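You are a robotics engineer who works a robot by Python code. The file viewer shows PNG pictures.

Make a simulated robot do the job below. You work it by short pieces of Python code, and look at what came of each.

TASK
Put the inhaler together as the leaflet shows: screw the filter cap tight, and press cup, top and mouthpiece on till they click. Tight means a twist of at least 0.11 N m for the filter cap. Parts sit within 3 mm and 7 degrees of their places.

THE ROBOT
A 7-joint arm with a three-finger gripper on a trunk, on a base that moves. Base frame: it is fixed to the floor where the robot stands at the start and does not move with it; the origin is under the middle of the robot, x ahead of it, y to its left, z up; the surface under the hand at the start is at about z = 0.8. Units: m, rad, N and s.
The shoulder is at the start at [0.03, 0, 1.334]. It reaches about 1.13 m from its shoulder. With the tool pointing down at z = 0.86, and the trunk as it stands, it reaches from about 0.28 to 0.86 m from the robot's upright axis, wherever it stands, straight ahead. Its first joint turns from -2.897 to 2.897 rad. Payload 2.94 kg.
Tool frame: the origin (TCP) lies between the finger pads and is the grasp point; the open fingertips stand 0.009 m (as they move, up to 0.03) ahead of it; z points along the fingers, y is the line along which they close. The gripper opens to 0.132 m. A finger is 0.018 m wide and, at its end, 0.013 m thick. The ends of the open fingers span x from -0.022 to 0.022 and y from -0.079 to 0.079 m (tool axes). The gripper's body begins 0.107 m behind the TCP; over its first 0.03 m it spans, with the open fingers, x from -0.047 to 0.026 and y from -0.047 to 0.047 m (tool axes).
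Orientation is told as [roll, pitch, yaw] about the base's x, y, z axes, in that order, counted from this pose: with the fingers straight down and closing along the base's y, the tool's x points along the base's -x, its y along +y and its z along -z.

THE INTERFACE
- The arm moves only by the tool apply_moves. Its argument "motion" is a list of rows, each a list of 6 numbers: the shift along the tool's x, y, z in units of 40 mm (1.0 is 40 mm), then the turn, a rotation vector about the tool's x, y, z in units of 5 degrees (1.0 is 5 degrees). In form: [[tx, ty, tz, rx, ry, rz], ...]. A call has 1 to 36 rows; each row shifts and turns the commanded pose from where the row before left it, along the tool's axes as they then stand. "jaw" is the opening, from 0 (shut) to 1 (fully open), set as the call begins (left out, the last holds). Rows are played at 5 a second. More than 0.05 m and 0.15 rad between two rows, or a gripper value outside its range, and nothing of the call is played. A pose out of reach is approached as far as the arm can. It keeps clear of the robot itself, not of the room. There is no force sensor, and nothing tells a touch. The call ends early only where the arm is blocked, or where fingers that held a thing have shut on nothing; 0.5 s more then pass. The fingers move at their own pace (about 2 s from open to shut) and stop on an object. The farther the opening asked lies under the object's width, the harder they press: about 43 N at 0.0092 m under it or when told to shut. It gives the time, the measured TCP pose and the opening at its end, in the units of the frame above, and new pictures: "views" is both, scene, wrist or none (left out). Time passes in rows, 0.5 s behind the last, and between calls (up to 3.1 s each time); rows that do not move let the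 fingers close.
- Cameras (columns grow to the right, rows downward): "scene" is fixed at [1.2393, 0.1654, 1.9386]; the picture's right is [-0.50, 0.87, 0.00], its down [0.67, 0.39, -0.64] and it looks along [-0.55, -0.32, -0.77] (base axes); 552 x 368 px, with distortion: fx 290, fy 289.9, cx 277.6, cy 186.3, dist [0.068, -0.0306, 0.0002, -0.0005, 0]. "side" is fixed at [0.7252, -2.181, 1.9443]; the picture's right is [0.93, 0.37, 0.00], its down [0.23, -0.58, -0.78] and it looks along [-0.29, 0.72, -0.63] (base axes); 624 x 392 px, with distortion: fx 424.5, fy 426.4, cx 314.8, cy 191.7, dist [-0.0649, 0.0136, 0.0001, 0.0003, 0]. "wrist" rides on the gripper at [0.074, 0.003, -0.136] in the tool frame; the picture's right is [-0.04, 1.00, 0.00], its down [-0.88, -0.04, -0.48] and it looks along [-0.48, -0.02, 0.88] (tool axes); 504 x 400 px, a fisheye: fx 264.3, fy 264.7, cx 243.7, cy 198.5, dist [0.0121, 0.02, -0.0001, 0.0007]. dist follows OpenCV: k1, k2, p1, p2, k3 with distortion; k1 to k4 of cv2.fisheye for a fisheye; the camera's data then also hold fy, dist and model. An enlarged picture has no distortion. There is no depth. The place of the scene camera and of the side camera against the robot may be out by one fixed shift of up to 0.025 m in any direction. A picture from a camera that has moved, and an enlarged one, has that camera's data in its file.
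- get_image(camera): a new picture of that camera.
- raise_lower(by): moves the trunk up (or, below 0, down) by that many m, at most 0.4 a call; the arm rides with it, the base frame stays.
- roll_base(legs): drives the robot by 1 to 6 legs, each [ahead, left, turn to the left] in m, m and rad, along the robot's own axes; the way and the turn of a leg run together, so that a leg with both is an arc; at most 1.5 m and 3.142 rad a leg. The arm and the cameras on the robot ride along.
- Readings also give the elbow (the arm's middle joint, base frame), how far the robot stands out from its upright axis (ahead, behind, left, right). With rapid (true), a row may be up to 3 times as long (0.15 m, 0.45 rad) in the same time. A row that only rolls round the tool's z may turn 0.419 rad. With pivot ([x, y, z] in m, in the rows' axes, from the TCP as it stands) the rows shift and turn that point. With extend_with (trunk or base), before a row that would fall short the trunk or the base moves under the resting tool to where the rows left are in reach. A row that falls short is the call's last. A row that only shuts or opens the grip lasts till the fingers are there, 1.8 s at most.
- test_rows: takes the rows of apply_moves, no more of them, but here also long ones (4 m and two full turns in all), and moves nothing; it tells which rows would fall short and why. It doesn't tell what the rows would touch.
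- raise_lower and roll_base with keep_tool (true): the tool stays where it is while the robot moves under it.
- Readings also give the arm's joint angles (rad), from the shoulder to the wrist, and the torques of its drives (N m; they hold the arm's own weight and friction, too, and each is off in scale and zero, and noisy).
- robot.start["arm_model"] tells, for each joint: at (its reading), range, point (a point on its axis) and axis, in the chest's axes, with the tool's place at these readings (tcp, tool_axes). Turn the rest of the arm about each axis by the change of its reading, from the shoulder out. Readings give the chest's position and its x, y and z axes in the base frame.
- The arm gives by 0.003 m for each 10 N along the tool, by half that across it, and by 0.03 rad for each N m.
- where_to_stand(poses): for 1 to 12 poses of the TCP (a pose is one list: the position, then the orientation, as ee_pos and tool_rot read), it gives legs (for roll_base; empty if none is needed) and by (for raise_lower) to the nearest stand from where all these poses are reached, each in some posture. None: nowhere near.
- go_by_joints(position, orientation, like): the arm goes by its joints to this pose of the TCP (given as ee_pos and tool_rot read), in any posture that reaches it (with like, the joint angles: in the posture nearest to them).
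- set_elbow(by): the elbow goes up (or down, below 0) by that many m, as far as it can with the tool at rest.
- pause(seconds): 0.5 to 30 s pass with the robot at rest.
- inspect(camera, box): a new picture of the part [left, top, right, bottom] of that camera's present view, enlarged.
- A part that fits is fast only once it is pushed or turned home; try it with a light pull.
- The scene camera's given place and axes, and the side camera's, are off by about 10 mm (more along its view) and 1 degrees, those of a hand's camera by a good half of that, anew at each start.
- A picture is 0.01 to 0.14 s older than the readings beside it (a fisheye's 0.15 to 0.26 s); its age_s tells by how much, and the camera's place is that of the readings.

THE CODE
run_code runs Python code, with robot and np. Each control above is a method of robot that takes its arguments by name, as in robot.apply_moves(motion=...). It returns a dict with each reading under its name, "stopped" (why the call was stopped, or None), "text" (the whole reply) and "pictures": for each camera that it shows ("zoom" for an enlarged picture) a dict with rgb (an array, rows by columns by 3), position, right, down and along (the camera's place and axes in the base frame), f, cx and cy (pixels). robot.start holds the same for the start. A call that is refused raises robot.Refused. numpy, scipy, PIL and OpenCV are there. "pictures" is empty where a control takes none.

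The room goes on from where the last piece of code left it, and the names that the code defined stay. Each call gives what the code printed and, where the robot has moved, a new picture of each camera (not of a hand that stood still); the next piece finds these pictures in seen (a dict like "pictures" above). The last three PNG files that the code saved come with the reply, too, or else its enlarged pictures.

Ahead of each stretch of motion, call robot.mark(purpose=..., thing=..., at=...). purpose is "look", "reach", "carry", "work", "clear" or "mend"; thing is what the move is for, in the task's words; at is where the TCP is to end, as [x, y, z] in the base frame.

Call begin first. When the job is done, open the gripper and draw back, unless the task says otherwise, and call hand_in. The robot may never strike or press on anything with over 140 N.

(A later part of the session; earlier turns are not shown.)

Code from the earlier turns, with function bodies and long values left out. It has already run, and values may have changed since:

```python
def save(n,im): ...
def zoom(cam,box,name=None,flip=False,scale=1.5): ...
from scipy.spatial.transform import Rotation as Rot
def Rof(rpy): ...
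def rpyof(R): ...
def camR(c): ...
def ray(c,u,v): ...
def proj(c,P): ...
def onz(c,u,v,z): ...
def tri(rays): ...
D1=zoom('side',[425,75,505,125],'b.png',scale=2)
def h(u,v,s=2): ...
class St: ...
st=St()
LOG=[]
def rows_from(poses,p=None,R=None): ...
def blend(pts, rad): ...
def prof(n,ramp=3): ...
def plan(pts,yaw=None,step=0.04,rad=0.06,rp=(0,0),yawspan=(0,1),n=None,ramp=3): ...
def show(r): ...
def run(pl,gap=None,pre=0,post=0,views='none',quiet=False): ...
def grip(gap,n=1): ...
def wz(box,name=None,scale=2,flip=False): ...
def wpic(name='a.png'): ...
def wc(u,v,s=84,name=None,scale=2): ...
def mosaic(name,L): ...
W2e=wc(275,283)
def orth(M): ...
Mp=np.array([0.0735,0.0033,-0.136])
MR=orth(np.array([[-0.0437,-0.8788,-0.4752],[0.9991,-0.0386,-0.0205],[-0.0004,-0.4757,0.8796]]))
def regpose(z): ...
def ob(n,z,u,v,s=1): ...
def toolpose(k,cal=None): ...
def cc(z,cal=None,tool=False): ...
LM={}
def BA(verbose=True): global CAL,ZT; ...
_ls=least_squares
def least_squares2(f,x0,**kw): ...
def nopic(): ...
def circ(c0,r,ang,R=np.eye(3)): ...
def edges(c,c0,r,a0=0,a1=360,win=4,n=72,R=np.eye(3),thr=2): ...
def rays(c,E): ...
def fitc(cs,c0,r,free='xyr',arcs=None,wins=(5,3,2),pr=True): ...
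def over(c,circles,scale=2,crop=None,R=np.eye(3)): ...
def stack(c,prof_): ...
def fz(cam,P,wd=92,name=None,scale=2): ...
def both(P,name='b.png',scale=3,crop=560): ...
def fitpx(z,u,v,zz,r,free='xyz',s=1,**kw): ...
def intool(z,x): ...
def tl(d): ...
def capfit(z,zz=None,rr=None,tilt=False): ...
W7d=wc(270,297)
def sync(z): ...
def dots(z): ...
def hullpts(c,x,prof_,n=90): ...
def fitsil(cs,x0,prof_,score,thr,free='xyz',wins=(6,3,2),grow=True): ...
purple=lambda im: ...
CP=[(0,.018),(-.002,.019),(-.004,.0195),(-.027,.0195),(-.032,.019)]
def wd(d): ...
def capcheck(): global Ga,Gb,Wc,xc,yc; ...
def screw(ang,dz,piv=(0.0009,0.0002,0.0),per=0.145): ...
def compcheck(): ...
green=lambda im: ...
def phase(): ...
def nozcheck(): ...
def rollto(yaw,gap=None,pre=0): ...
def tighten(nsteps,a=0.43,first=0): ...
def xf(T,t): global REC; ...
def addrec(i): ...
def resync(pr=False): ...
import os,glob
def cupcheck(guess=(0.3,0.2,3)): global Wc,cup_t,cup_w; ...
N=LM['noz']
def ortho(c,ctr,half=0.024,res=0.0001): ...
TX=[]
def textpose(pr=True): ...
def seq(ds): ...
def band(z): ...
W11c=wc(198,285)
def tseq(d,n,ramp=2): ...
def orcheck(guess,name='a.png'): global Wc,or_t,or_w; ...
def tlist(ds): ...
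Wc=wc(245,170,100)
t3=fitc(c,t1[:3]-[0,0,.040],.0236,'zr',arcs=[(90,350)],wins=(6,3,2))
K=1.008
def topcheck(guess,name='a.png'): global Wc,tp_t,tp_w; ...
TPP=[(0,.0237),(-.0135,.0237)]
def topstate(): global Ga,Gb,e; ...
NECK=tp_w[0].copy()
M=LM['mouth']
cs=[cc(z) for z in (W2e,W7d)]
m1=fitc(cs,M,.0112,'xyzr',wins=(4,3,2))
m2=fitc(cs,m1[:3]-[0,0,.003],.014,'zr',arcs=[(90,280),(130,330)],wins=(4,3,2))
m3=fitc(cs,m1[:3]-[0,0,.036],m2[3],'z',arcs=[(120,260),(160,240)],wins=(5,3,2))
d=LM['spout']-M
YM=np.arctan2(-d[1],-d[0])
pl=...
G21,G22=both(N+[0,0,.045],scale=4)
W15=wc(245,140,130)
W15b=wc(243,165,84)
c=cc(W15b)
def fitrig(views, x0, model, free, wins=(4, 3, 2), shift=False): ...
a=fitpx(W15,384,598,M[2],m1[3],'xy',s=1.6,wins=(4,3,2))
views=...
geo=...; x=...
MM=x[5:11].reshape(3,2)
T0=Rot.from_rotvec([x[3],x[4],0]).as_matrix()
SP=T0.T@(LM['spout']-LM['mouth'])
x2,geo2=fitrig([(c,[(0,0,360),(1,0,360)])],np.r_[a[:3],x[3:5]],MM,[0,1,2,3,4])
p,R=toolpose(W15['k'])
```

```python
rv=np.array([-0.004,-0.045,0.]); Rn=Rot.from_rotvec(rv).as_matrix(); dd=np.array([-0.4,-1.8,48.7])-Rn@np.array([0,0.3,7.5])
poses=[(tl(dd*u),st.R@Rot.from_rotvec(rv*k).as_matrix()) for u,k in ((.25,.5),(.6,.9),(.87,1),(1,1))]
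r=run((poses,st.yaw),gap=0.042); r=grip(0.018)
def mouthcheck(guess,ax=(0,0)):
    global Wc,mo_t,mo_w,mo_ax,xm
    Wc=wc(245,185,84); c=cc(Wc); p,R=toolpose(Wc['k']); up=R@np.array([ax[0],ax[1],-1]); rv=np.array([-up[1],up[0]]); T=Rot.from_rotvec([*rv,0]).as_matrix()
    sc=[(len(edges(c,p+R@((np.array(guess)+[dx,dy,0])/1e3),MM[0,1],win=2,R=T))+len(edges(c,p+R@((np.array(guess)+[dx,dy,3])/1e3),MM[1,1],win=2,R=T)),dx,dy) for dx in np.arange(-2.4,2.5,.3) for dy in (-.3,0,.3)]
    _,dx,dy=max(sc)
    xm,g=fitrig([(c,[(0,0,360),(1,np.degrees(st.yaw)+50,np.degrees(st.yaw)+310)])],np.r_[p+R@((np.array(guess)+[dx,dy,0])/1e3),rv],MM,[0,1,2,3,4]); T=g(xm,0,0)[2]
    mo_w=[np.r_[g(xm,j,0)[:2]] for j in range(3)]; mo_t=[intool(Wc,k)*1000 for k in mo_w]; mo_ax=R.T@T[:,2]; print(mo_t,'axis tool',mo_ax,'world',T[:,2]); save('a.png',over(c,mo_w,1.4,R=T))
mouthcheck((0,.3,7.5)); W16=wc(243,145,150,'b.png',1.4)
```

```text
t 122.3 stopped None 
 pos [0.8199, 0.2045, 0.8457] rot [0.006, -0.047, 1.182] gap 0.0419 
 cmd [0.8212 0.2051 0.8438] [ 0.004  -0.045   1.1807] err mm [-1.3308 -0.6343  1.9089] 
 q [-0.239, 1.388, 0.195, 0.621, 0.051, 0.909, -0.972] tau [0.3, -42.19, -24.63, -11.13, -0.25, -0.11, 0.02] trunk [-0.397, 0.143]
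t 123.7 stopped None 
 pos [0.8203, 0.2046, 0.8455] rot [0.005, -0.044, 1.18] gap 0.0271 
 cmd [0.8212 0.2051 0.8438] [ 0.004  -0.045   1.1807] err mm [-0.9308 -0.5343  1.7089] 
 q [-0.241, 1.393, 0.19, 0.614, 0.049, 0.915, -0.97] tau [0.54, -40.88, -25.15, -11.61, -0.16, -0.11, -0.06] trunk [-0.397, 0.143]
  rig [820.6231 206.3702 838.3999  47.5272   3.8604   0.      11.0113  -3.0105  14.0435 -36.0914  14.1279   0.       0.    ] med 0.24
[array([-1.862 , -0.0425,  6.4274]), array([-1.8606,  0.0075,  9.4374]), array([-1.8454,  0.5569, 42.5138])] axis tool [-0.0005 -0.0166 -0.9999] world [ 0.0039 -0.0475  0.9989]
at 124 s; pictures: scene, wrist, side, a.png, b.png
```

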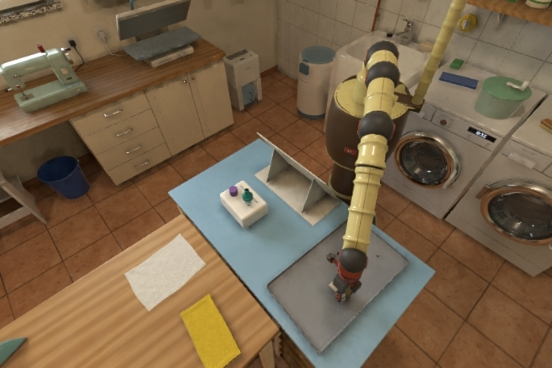

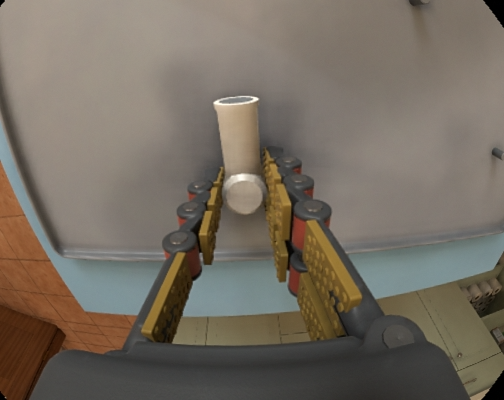

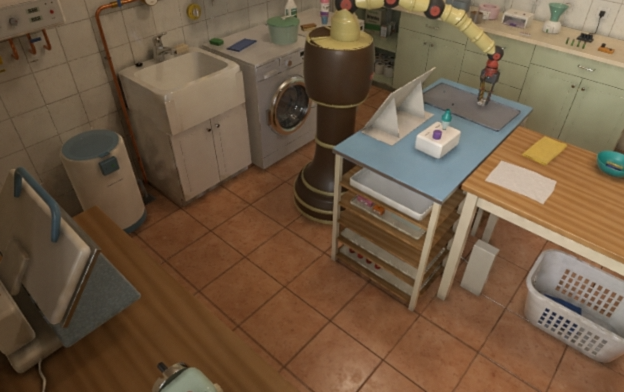

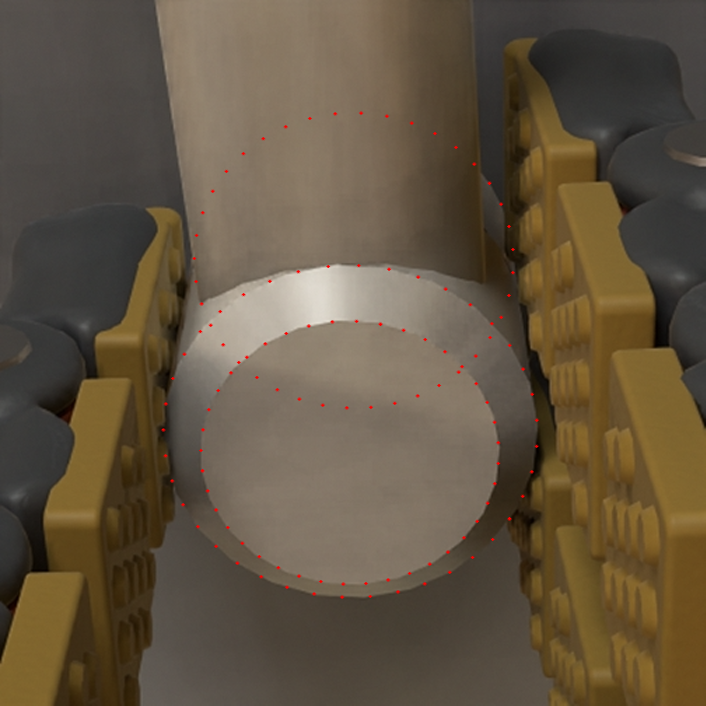

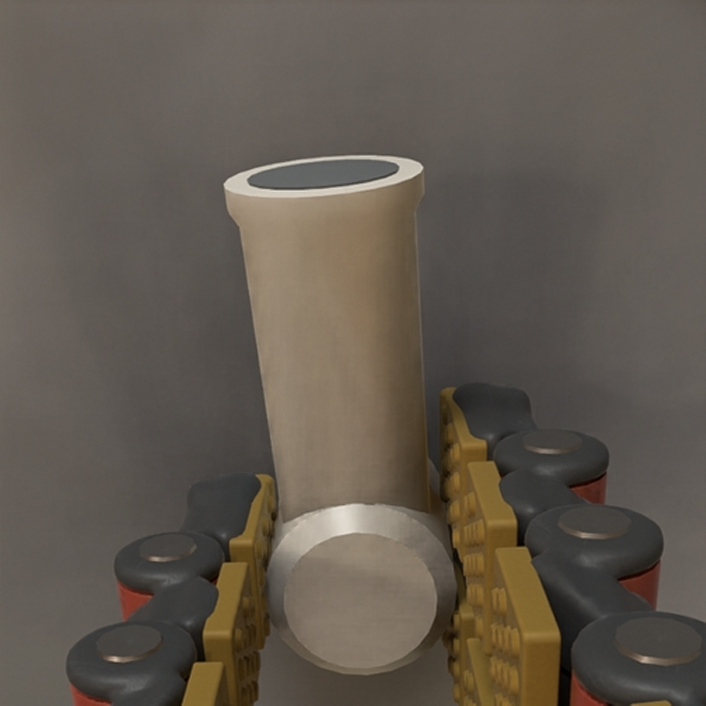

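```python
ct=cc(W16,tool=True); o,d=ray(ct,*h(324,175,1.4)); sp=o+d*((mo_t[0][2]+1.6)/1e3-o[2])/d[2]; v=sp-mo_t[0]/1e3; al=np.arctan2(v[1],v[0]); print(v*1000,np.degrees(al))
YF=np.radians(-22.06)+al; vv=Rof([0,0,YF])@v; print('final spout heading',np.degrees(np.arctan2(vv[1],vv[0])))
assert abs(np.degrees(np.arctan2(vv[1],vv[0]))-157.94)<.2
addrec(len(LOG)-2);addrec(len(LOG)-1);resync()
T=np.array([.6594,-.2970,0])-Rof([0,0,YF])@np.r_[mo_t[2][:2]/1e3,0]
robot.mark(purpose='carry',thing='mouthpiece',at=[float(T[0]),float(T[1]),1.015])
pl=plan([(st.p[0]-.001,st.p[1]-.002,0.95),(0.73,-0.07,1.07),(T[0],T[1],1.078),(T[0],T[1],1.038)],yaw=YF,step=0.045,rad=[.05,.1,.022],yawspan=(.09,.95))
r=run(pl); W17=wc(243,145,150,'a.png',1.4); cc(W17); addrec(len(LOG)-1); Ga,Gb=both(N+[-.01,0,.095],scale=4)
```

```text
[57.6316 -2.205   1.6   ] -2.1911217448272344
final spout heading 157.94
resync [-0.7268 -0.2667  0.7004  0.7498  0.1336  0.5881]
t 128.4 stopped None 
 pos [0.6554, -0.294, 1.0385] rot [-0.002, 0.001, -0.427] gap 0.0271 
 cmd [ 0.6575 -0.2967  1.038 ] [ 0.      0.     -0.4233] err mm [-2.0887  2.7498  0.5   ] 
 q [0.442, 0.681, 0.426, 1.239, -0.002, 0.792, -0.014] tau [0.47, -34.01, -23.49, -11.07, -0.14, -0.03, -0.23] trunk [-0.397, 0.143]
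at 128 s; pictures: scene, wrist, side, a.png, b.png
```

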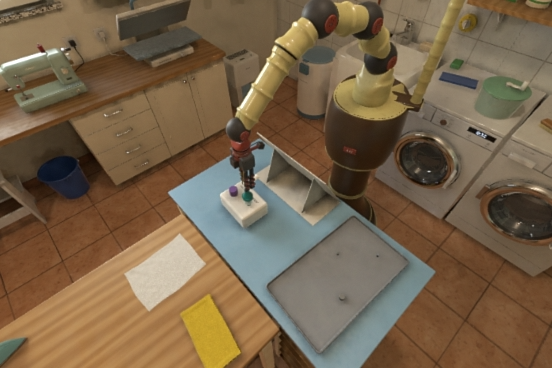

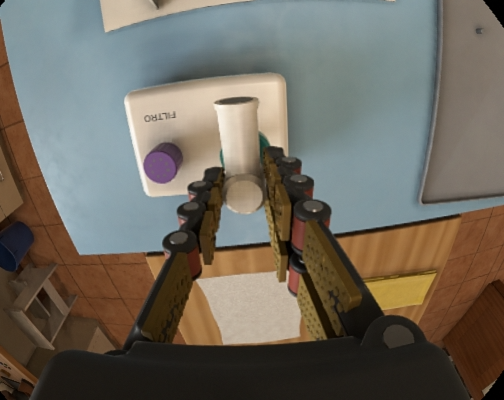

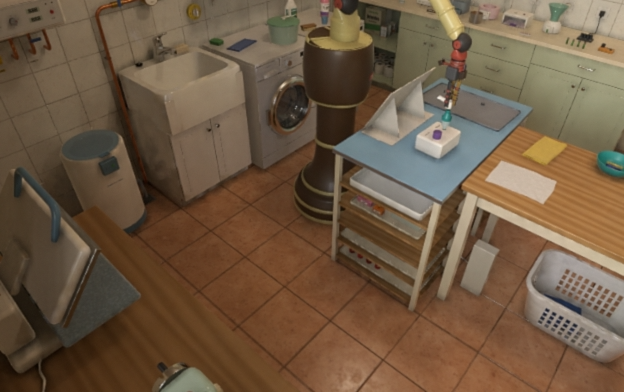

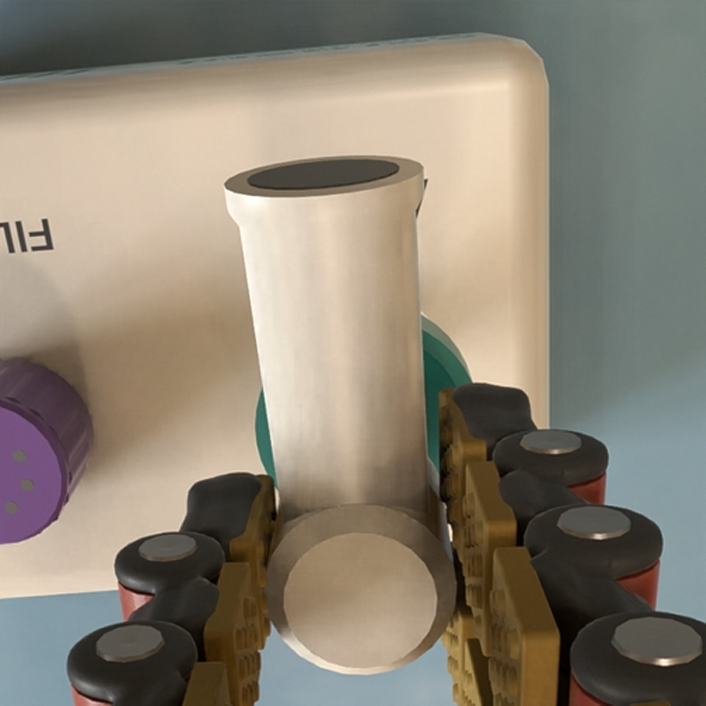

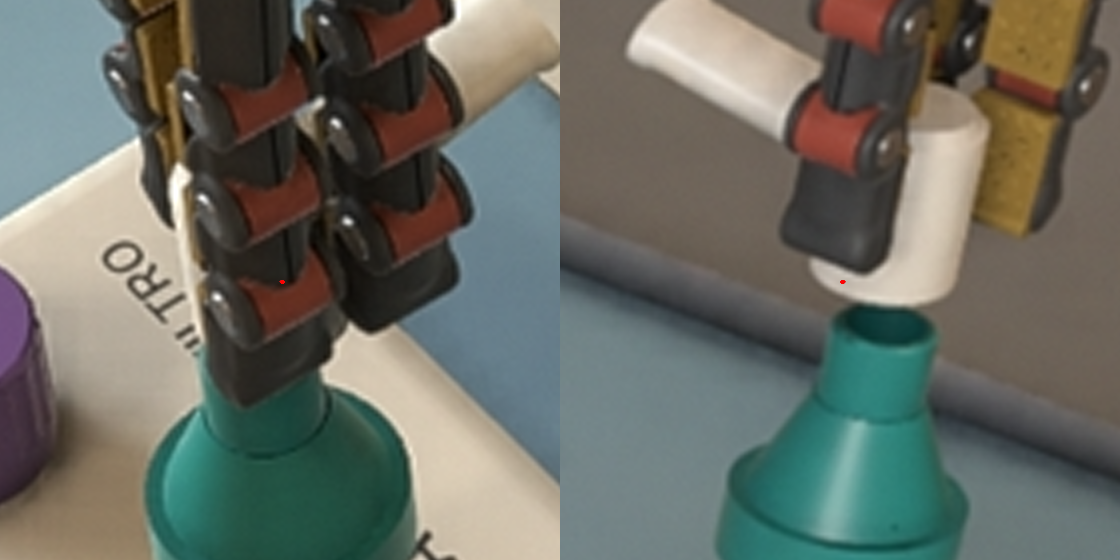

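```python
TXall=TX; TX=TXall[:1]
zs=textpose(); mouthcheck(mo_t[0],mo_ax[:2]); p,R=toolpose(Wc['k'])
Wk=wc(245,150,84); c=cc(Wk)
s1=fitc([c,c],[.6593,-.2972,.9498],t3[3]*K,'xy',arcs=[(85,118),(222,255)],wins=(6,3,2))
Wq=wc(163,163); yq=capfit(Wq,zz=.9162)
print('skirt in tool',intool(Wk,s1)*1000,'neck',intool(Wk,NECK)*1000,'mouth bottom world',mo_w[2]*1000,rpyof(R))
Ga,Gb=both(N+[0,0,.095],'a.png',scale=4); cs=[cc(Ga),cc(Gb)]
nk=fitc([cc(G21),cc(G22)],NECK[:3]-[0,0,.001],.0105,'xyz',arcs=[(120,320),(-10,190)],wins=(3,2))
white=lambda im:im.min(2)
MP=[(0,.011),(-.003,.014),(-.036,.014)]
ms=fitsil(cs[1:],mo_w[0][:3],MP,white,130,free='xz'); ms2=fitsil(cs,mo_w[0][:3],MP,white,130,free='xz')
ns=fitsil([cc(G22)],NECK[:3],[(0,.0095),(-.001,.0105),(-.016,.0105)],green,15,free='xz',wins=(3,2,1.5))
mosaic('a.png',[over(c,[s1],1.5,504)]+[over(k,stack(ms,MP)+[nk],6,504) for k in cs]+[over(cc(G22),stack(ns,[(0,.0095),(-.001,.0105),(-.016,.0105)]),8,504)])
```

```text
text [10.8137  2.3505] 0.987 1.0
  posefix [-1.3522 -1.4363  0.5217 -1.6542  1.5276 -0.0821]
  rig [ 655.7002 -296.3846 1032.1456   13.065    -4.0815    0.       11.0113   -3.0105   14.0435  -36.0914   14.1279    0.        0.    ] med 0.28
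[array([-1.887 , -0.0451,  6.4972]), array([-1.8849,  0.0104,  9.5071]), array([-1.8615,  0.6202, 42.5824])] axis tool [-0.0007 -0.0184 -0.9998] world [-0.0041 -0.0131  0.9999]
  circle [ 658.92   -295.9818  949.8      23.6956] n 132 med px 0.18
  cap [ 0.6376 -0.3899  0.01    0.0441] 8 rms 0.075
skirt in tool [-4.7328  2.0526 88.8308] neck [-5.9862  0.9007 51.324 ] mouth bottom world [ 655.8475 -295.913   996.0576   14.1279] [-0.0048  0.001  -0.4264]
  circle [ 659.5104 -296.3298  985.7957   10.5   ] n 133 med px 0.27
  sil [ 656.5716 -296.3846 1034.4367   -0.8394] [164] 0.14
  sil [ 656.7517 -296.3846 1034.2612   -1.095 ] [80, 167] 0.3
  sil [ 659.3484 -297.3986  988.2945    0.2573] [124] 0.12
at 128 s; pictures: a.png
```

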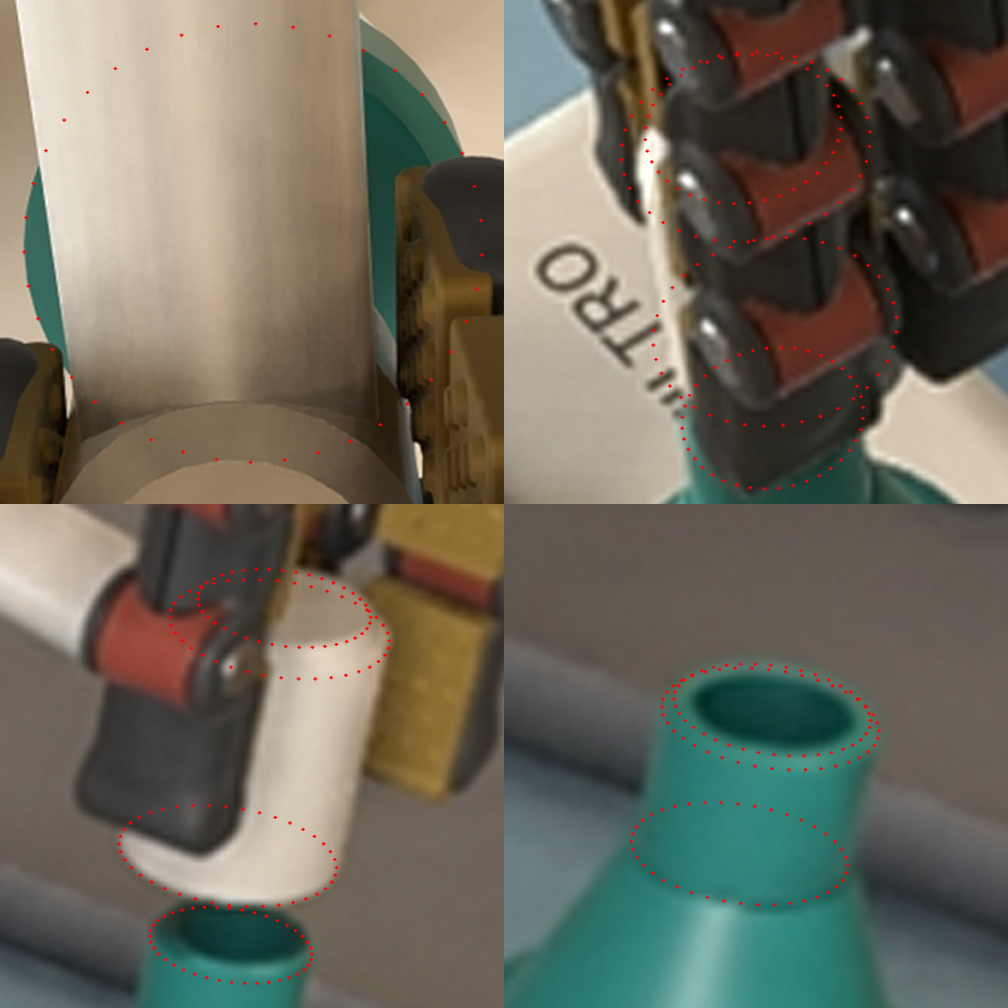

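```python
robot.mark(purpose='work',thing='mouthpiece',at=[0.658,-0.295,1.014])
zfree=st.p[2]-toolpose(Wc['k'])[0][2]
r=run(seq([(2.6,.1,-1.5)]+[(3.0,.1,-z) for z in (4.5,8,12,16.5,21,25.5,29)]),post=1)
def mstate():
    global Ga,Gb,ms
    zs=textpose(False); mouthcheck(mo_t[0],mo_ax[:2]); p,R=toolpose(Wc['k']); print('give',(p[2]-st.p[2]+zfree)*1000,'bottom',mo_w[2][:3]*1000)
    wc(243,145,150,'a.png',1.2)
    Ga,Gb=both(N+[-.005,0,.085],scale=4); ms=fitsil([cc(Gb)],np.r_[mo_w[0][0],-.2964,mo_w[0][2]+.002],MP,white,130,free='xz')
mstate()
```

```text
t 130.3 stopped None 
 pos [0.6572, -0.2964, 1.0143] rot [-0.006, 0.003, -0.427] gap 0.0271 
 cmd [ 0.6605 -0.2966  1.009 ] [ 0.      0.     -0.4233] err mm [-3.2887  0.2498  5.3   ] 
 q [0.44, 0.737, 0.426, 1.199, -0.01, 0.778, -0.005] tau [-3.23, -27.01, -19.45, -9.72, 0.68, -1.51, -0.15] trunk [-0.397, 0.143]
  posefix [-0.6531  0.1072 -0.0404  0.1076  0.522  -0.3543]
  rig [ 659.5426 -296.9016 1007.6027   10.9112   -0.4117    0.       11.0113   -3.0105   14.0435  -36.0914   14.1279    0.        0.    ] med 0.27
[array([-1.8975, -0.0576,  6.4933]), array([-1.8942, -0.0056,  9.5033]), array([-1.8573,  0.5657, 42.5793])] axis tool [-0.0011 -0.0173 -0.9999] world [-0.0004 -0.0109  0.9999]
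give 4.456864494492008 bottom [ 659.5575 -296.5078  971.5135]
  sil [ 659.891  -296.4    1008.8995   -0.7563] [161] 0.31
at 130 s; pictures: scene, wrist, side, a.png, b.png
```

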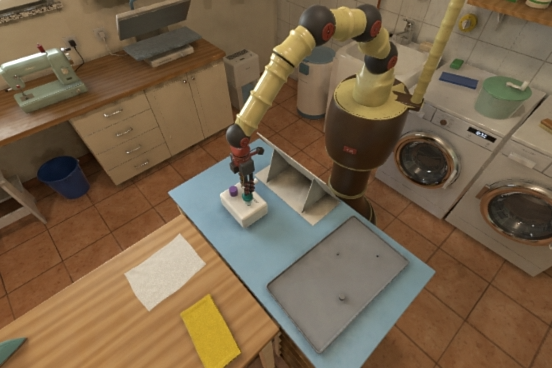

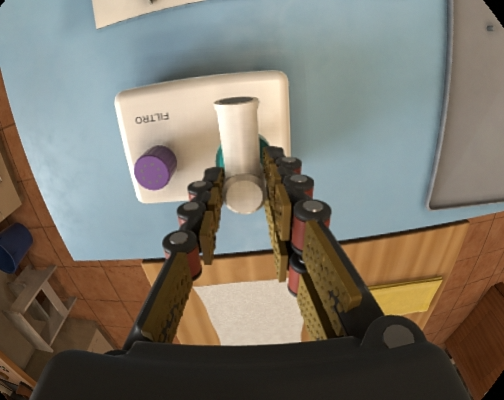

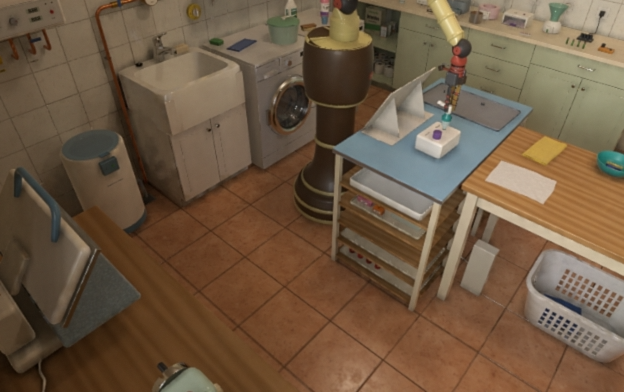

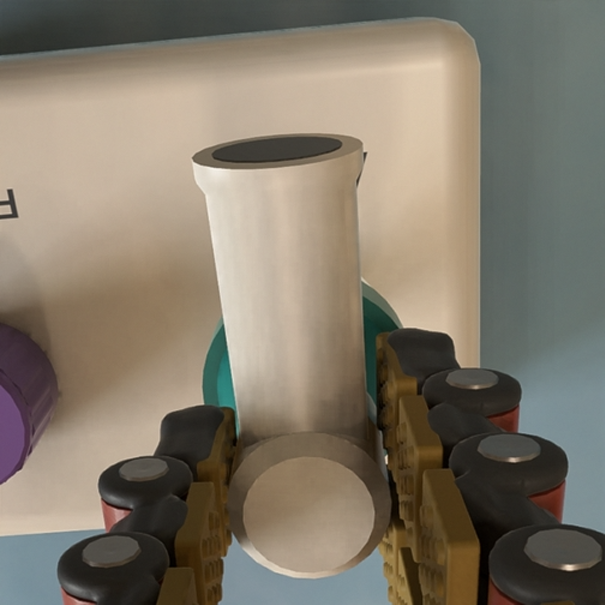

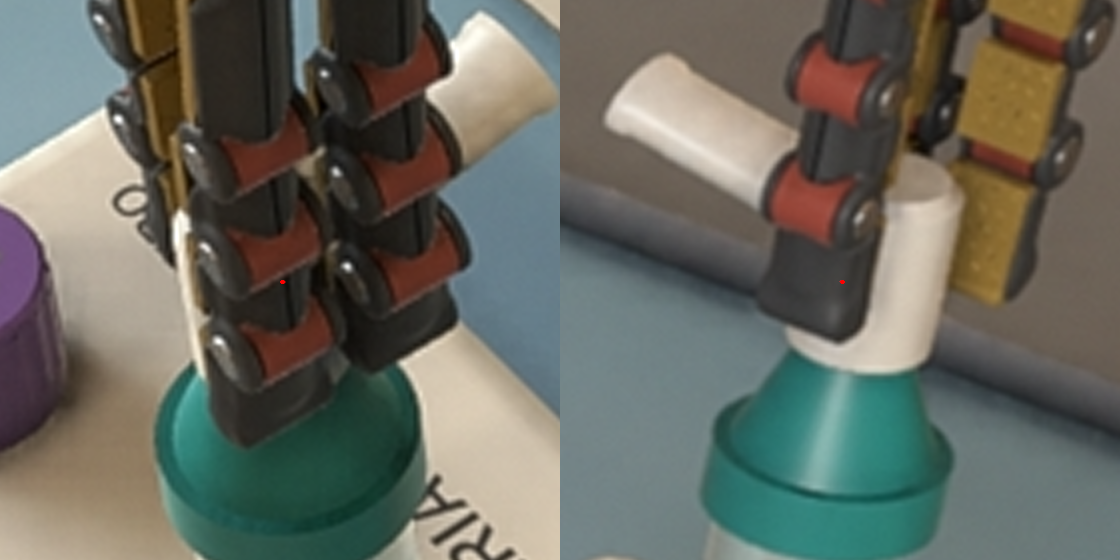

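```python
r=run(seq([(0,0,z) for z in (-3,-6,-6,-1,4.5,7.9)]),post=1); mstate(); os.remove('a.png'); band(fz('side',N+[0,0,.01]))
```

```text
t 132.0 stopped None 
 pos [0.66, -0.2968, 1.0155] rot [-0.008, 0.005, -0.427] gap 0.0271 
 cmd [ 0.6605 -0.2966  1.0169] [ 0.      0.     -0.4233] err mm [-0.4887 -0.1502 -1.4   ] 
 q [0.438, 0.745, 0.393, 1.229, -0.01, 0.773, -0.002] tau [-2.56, -34.42, -23.52, -11.34, 0.72, -0.67, -0.2] trunk [-0.397, 0.143]
  posefix [-2.1497  0.4148 -0.1465  0.4133  1.7207 -1.1936]
  rig [ 660.4741 -296.8157 1008.3584    7.6952    9.4352    0.       11.0113   -3.0105   14.0435  -36.0914   14.1279    0.        0.    ] med 0.31
[array([-1.9345,  0.0929,  6.391 ]), array([-1.9181,  0.1259,  9.4013]), array([-1.7386,  0.4886, 42.4797])] axis tool [-0.0054 -0.011  -0.9999] world [ 0.0094 -0.0077  0.9999]
give -2.7822206317977827 bottom [ 660.1336 -296.538   972.2696]
  sil [ 662.4797 -296.4    1010.7228   -0.79  ] [159] 0.13
[152 150 149 149 148 143 128 101  74  49  38  34  36  41  68  98 125 147 152 156 158 159 158]
at 132 s; pictures: scene, wrist, side, b.png
```

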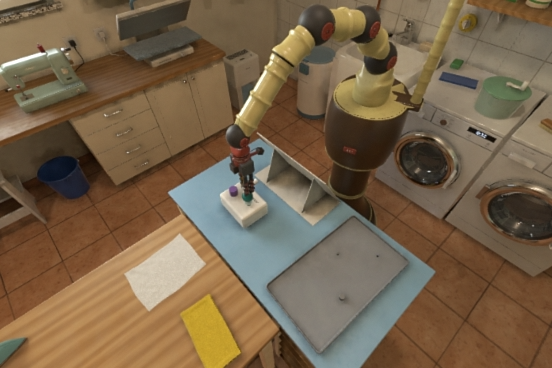

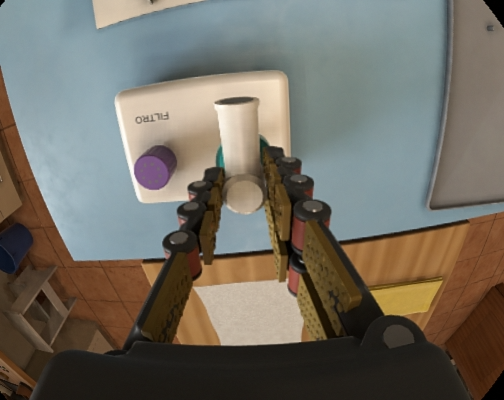

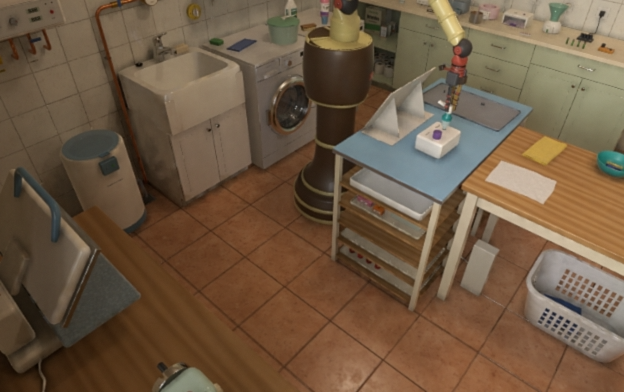

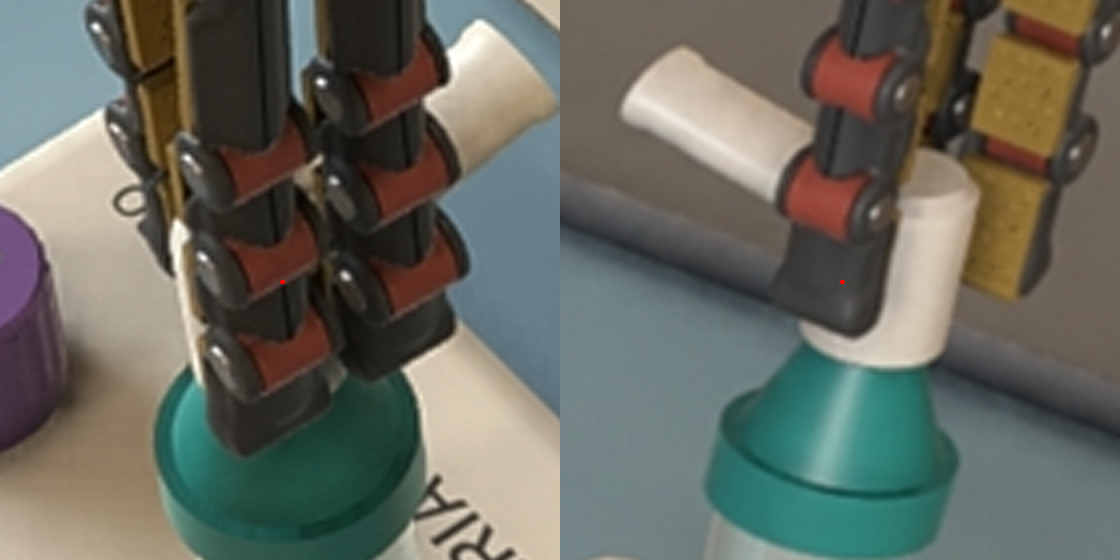

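```python
w=robot.get_image(camera='wrist'); print(w['text']); w=w['pictures']['wrist']; Rc=orth(camR(w))@MR.T; print(w['position']-Rc@Mp,rpyof(Rc))
Ga2,Gb2=both(N+[-.005,0,.055],'a.png',scale=3.5,crop=700)
for z in (Gb,Gb2):
    fitsil([cc(z)],np.r_[.661,-.2964,1.0095],MP,white,130,free='xz')
for a_,b_ in ((G21,G22),(Ga,Gb),(Ga2,Gb2)):
    fitsil([cc(a_),cc(b_)],[.6596,-.297,.9488],TPP,green,25)
band(fz('side',N+[0,0,.01]))
P=np.r_[N[:2],.95,0]
save('b.png',np.hstack([over(cc(z),[P],4,640)[:,140:500] for z in (G22,Gb,Gb2)]))
```

```text
taken
[ 0.6618 -0.2962  1.0143] [-0.0071  0.0042 -0.4282]
  sil [ 662.4797 -296.4    1010.7228   -0.79  ] [159] 0.13
  sil [ 662.1631 -296.4    1010.7742   -0.7339] [159] 0.13
  sil [ 659.3249 -297.1164  948.9052   -0.3617] [331, 239] 0.23
  sil [ 660.409  -296.0568  950.0611   -0.1421] [231, 252] 0.27
  sil [ 660.4802 -296.1964  949.8884   -0.3101] [242, 244] 0.28
[152 150 149 149 148 145 130 101  74  49  38  34  37  43  69  99 126 148 153 157 158 158 157]
at 132 s; pictures: a.png, b.png
```

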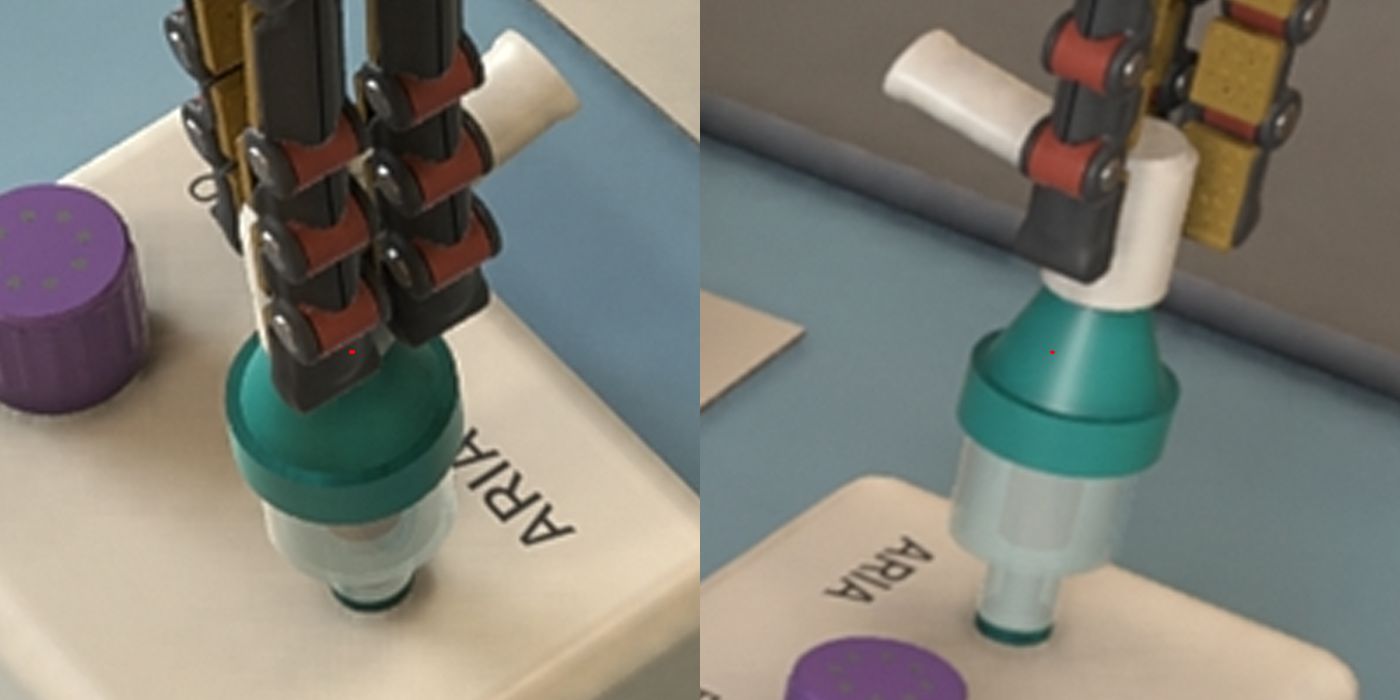

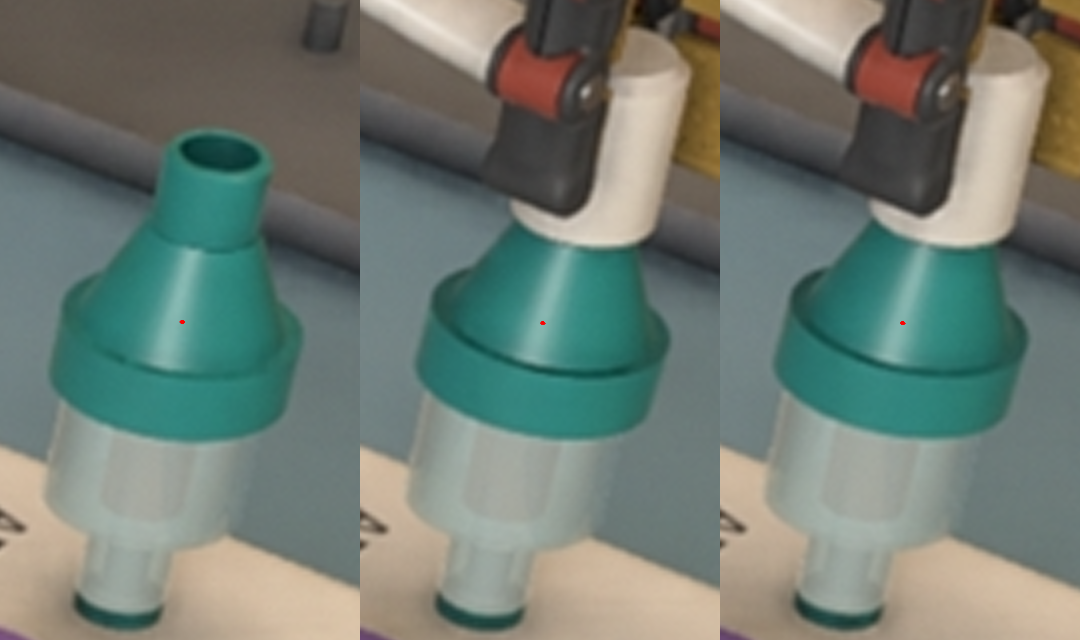

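```python
robot.mark(purpose='work',thing='mouthpiece',at=[0.657,-0.297,1.014])
r=run(seq([(-.8,-1.0,-2),(-1.2,-1.7,-6),(-1.2,-1.7,-10),(-1.2,-1.7,-13)]),post=2); mstate(); os.remove('a.png')
def stackstate():
    a_,b_=both(N+[-.005,0,.055],'b.png',scale=3.5,crop=600); fitsil([cc(a_),cc(b_)],[.6596,-.297,.9488],TPP,green,25); band(fz('side',N+[0,0,.01])); return a_,b_
_=stackstate()
```

```text
t 133.3 stopped None 
 pos [0.659, -0.2974, 1.0145] rot [-0.002, -0.001, -0.428] gap 0.0271 
 cmd [ 0.6593 -0.2983  1.0039] [ 0.      0.     -0.4233] err mm [-0.2887  0.9498 10.6   ] 
 q [0.443, 0.756, 0.391, 1.218, -0.003, 0.773, -0.014] tau [0.2, -22.06, -15.48, -7.42, -0.2, -2.25, -0.15] trunk [-0.397, 0.143]
  posefix [ 0.0796  0.1534 -0.0619  0.1555 -0.0916 -0.0269]
  rig [ 660.0634 -297.646  1007.7166   10.5716    2.5694    0.       11.0113   -3.0105   14.0435  -36.0914   14.1279    0.        0.    ] med 0.29
[array([-1.9185,  0.1234,  6.359 ]), array([-1.8994,  0.1563,  9.3692]), array([-1.6899,  0.5176, 42.4475])] axis tool [-0.0063 -0.0109 -0.9999] world [ 0.0026 -0.0106  0.9999]
give 9.532347747773562 bottom [ 659.9707 -297.2645  971.6274]
  sil [ 659.8351 -296.4    1008.9048   -0.6986] [163] 0.32
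  sil [ 659.4913 -296.8046  948.9215   -0.3466] [262, 247] 0.24
[153 151 149 149 148 145 132 107  79  52  39  33  35  39  66  97 123 146 151 155 158 159 158]
at 133 s; pictures: scene, wrist, side, b.png
```

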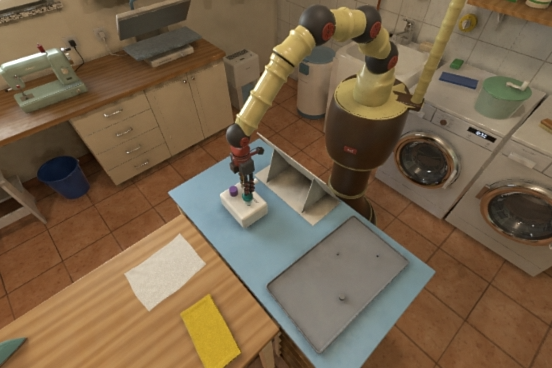

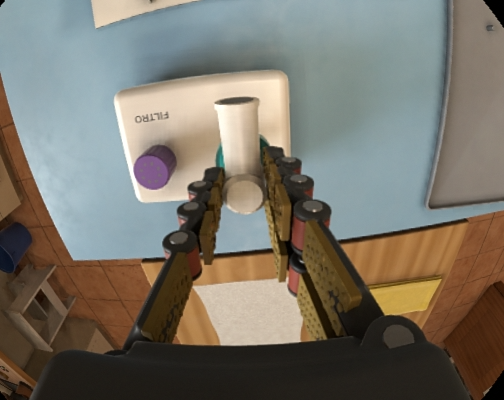

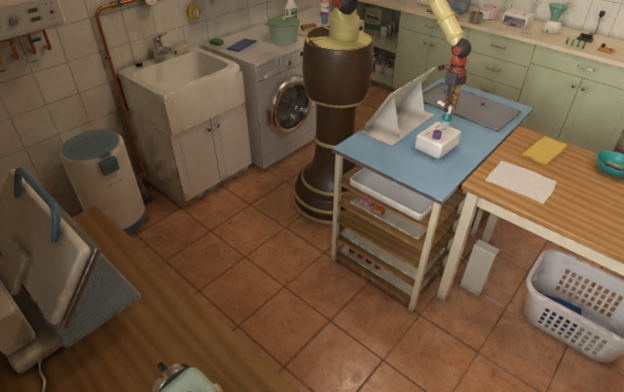

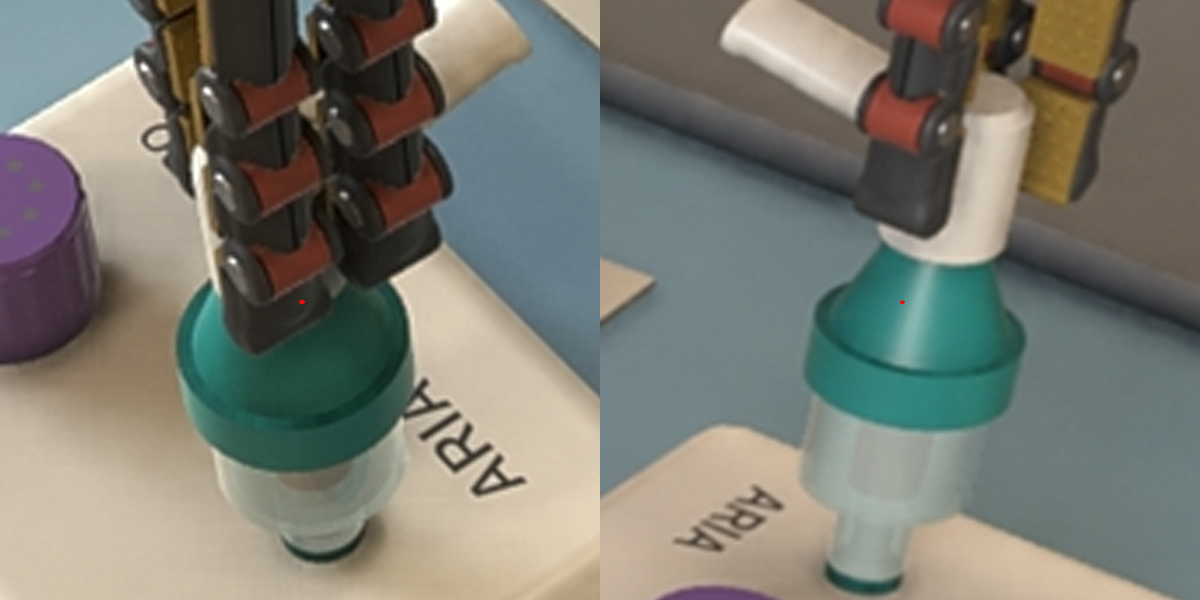

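```python
r=run(seq([(-.5,.2,4),(-.9,.4,8),(-.9,.4,11),(-.9,.4,13)]),post=2); mstate(); os.remove('a.png'); _=stackstate()
```

```text
t 134.6 stopped None 
 pos [0.6586, -0.2974, 1.0147] rot [0.0, 0.0, -0.428] gap 0.0271 
 cmd [ 0.6584 -0.2979  1.0169] [ 0.      0.     -0.4233] err mm [ 0.2113  0.5498 -2.2   ] 
 q [0.445, 0.733, 0.4, 1.241, 0.0, 0.761, -0.017] tau [1.56, -37.48, -24.66, -10.47, -0.25, 0.28, -0.11] trunk [-0.397, 0.143]
  posefix [-0.9051  0.1897 -0.074   0.1921  0.7192 -0.5051]
  rig [ 659.5787 -297.2189 1008.3286   11.3893    1.2146    0.       11.0113   -3.0105   14.0435  -36.0914   14.1279    0.        0.    ] med 0.31
[array([-1.9126,  0.1275,  6.3507]), array([-1.8973,  0.1618,  9.3609]), array([-1.7287,  0.5391, 42.4393])] axis tool [-0.0051 -0.0114 -0.9999] world [ 0.0012 -0.0114  0.9999]
give -2.863357301705838 bottom [ 659.5349 -296.8078  972.2396]
  sil [ 659.5638 -296.4    1009.0865   -0.748 ] [161] 0.2
  sil [ 659.4315 -296.8285  948.9366   -0.4041] [262, 249] 0.24
[154 152 150 150 149 145 132 106  79  52  40  35  36  41  67  97 123 146 152 156 158 159 158]
at 135 s; pictures: scene, wrist, side, b.png
```

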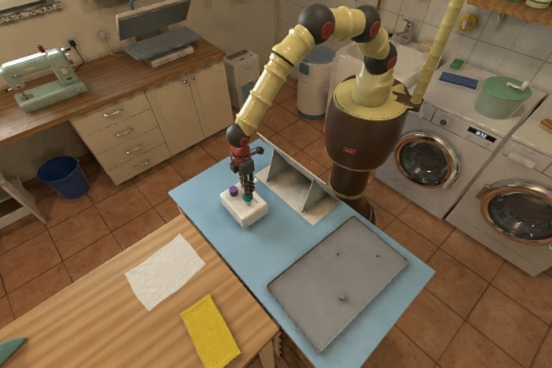

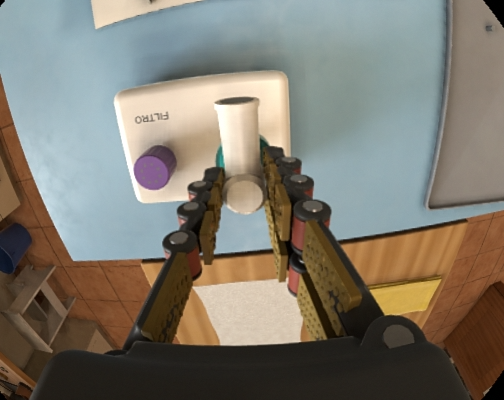

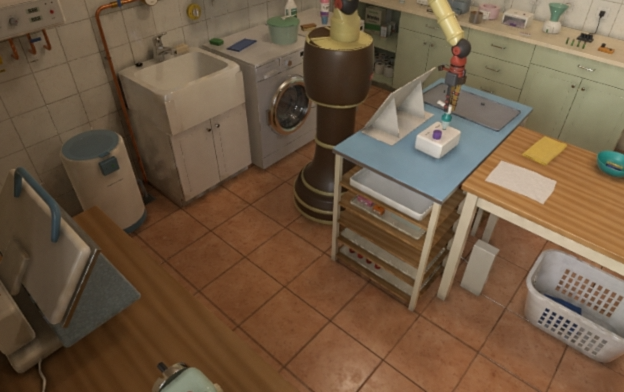

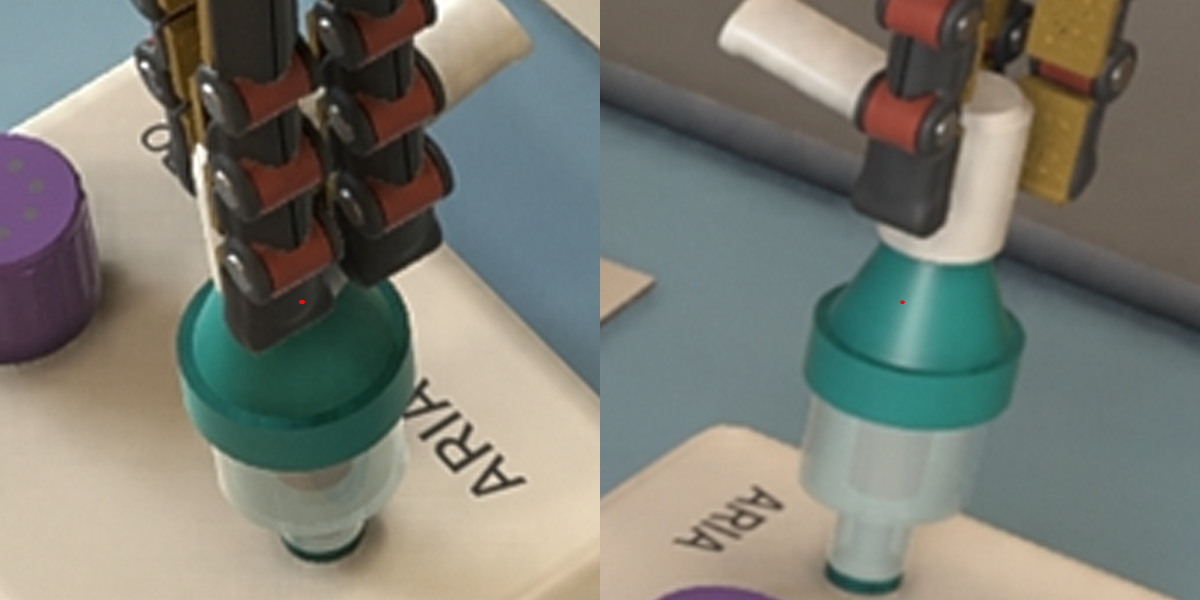

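```python
robot.mark(purpose='clear',thing='mouthpiece',at=[0.658,-0.298,1.16])
r=grip(0.05)
r=run(plan([wd([0,0,143])],step=0.04),gap=0.09)
a_,b_=both(np.array([.645,-.32,.94]),'b.png',scale=3,crop=700)
fitsil([cc(a_),cc(b_)],[.6596,-.297,.9488],TPP,green,25); fitsil([cc(b_)],[.6596,-.2964,1.009],MP,white,130,free='xz'); fitsil([cc(a_),cc(b_)],[.638,-.391,.9168],CP,purple,10); band(fz('side',N+[0,0,.01]))
Wf=wc(225,115,130,'a.png',2)
```

```text
t 135.8 stopped None 
 pos [0.6579, -0.2985, 1.0159] rot [0.0, 0.002, -0.428] gap 0.0499 
 cmd [ 0.6584 -0.2979  1.0169] [ 0.      0.     -0.4233] err mm [-0.4887 -0.5502 -1.    ] 
 q [0.445, 0.735, 0.398, 1.239, 0.0, 0.766, -0.019] tau [0.04, -35.4, -22.88, -9.7, -0.1, -0.18, -0.14] trunk [-0.397, 0.143]
t 138.0 stopped None 
 pos [0.6578, -0.2994, 1.1584] rot [0.0, 0.003, -0.427] gap 0.09 
 cmd [ 0.6584 -0.2979  1.1599] [ 0.      0.     -0.4233] err mm [-0.5887 -1.4502 -1.5   ] 
 q [0.447, 0.576, 0.321, 1.267, 0.002, 0.974, -0.021] tau [0.01, -33.97, -22.79, -11.68, -0.07, -0.04, -0.13] trunk [-0.397, 0.143]
  sil [ 659.6702 -297.2604  949.9523   -0.5542] [276, 227] 0.22
  sil [ 659.6858 -296.4    1010.6885   -0.2457] [278] 0.19
  sil [ 637.8222 -390.5997  916.9533   -0.0414] [302, 360] 0.29
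[153 150 148 148 148 144 131 105  79  53  40  34  37  44  69  98 124 147 152 156 158 159 158]
at 138 s; pictures: scene, wrist, side, b.png, a.png
```

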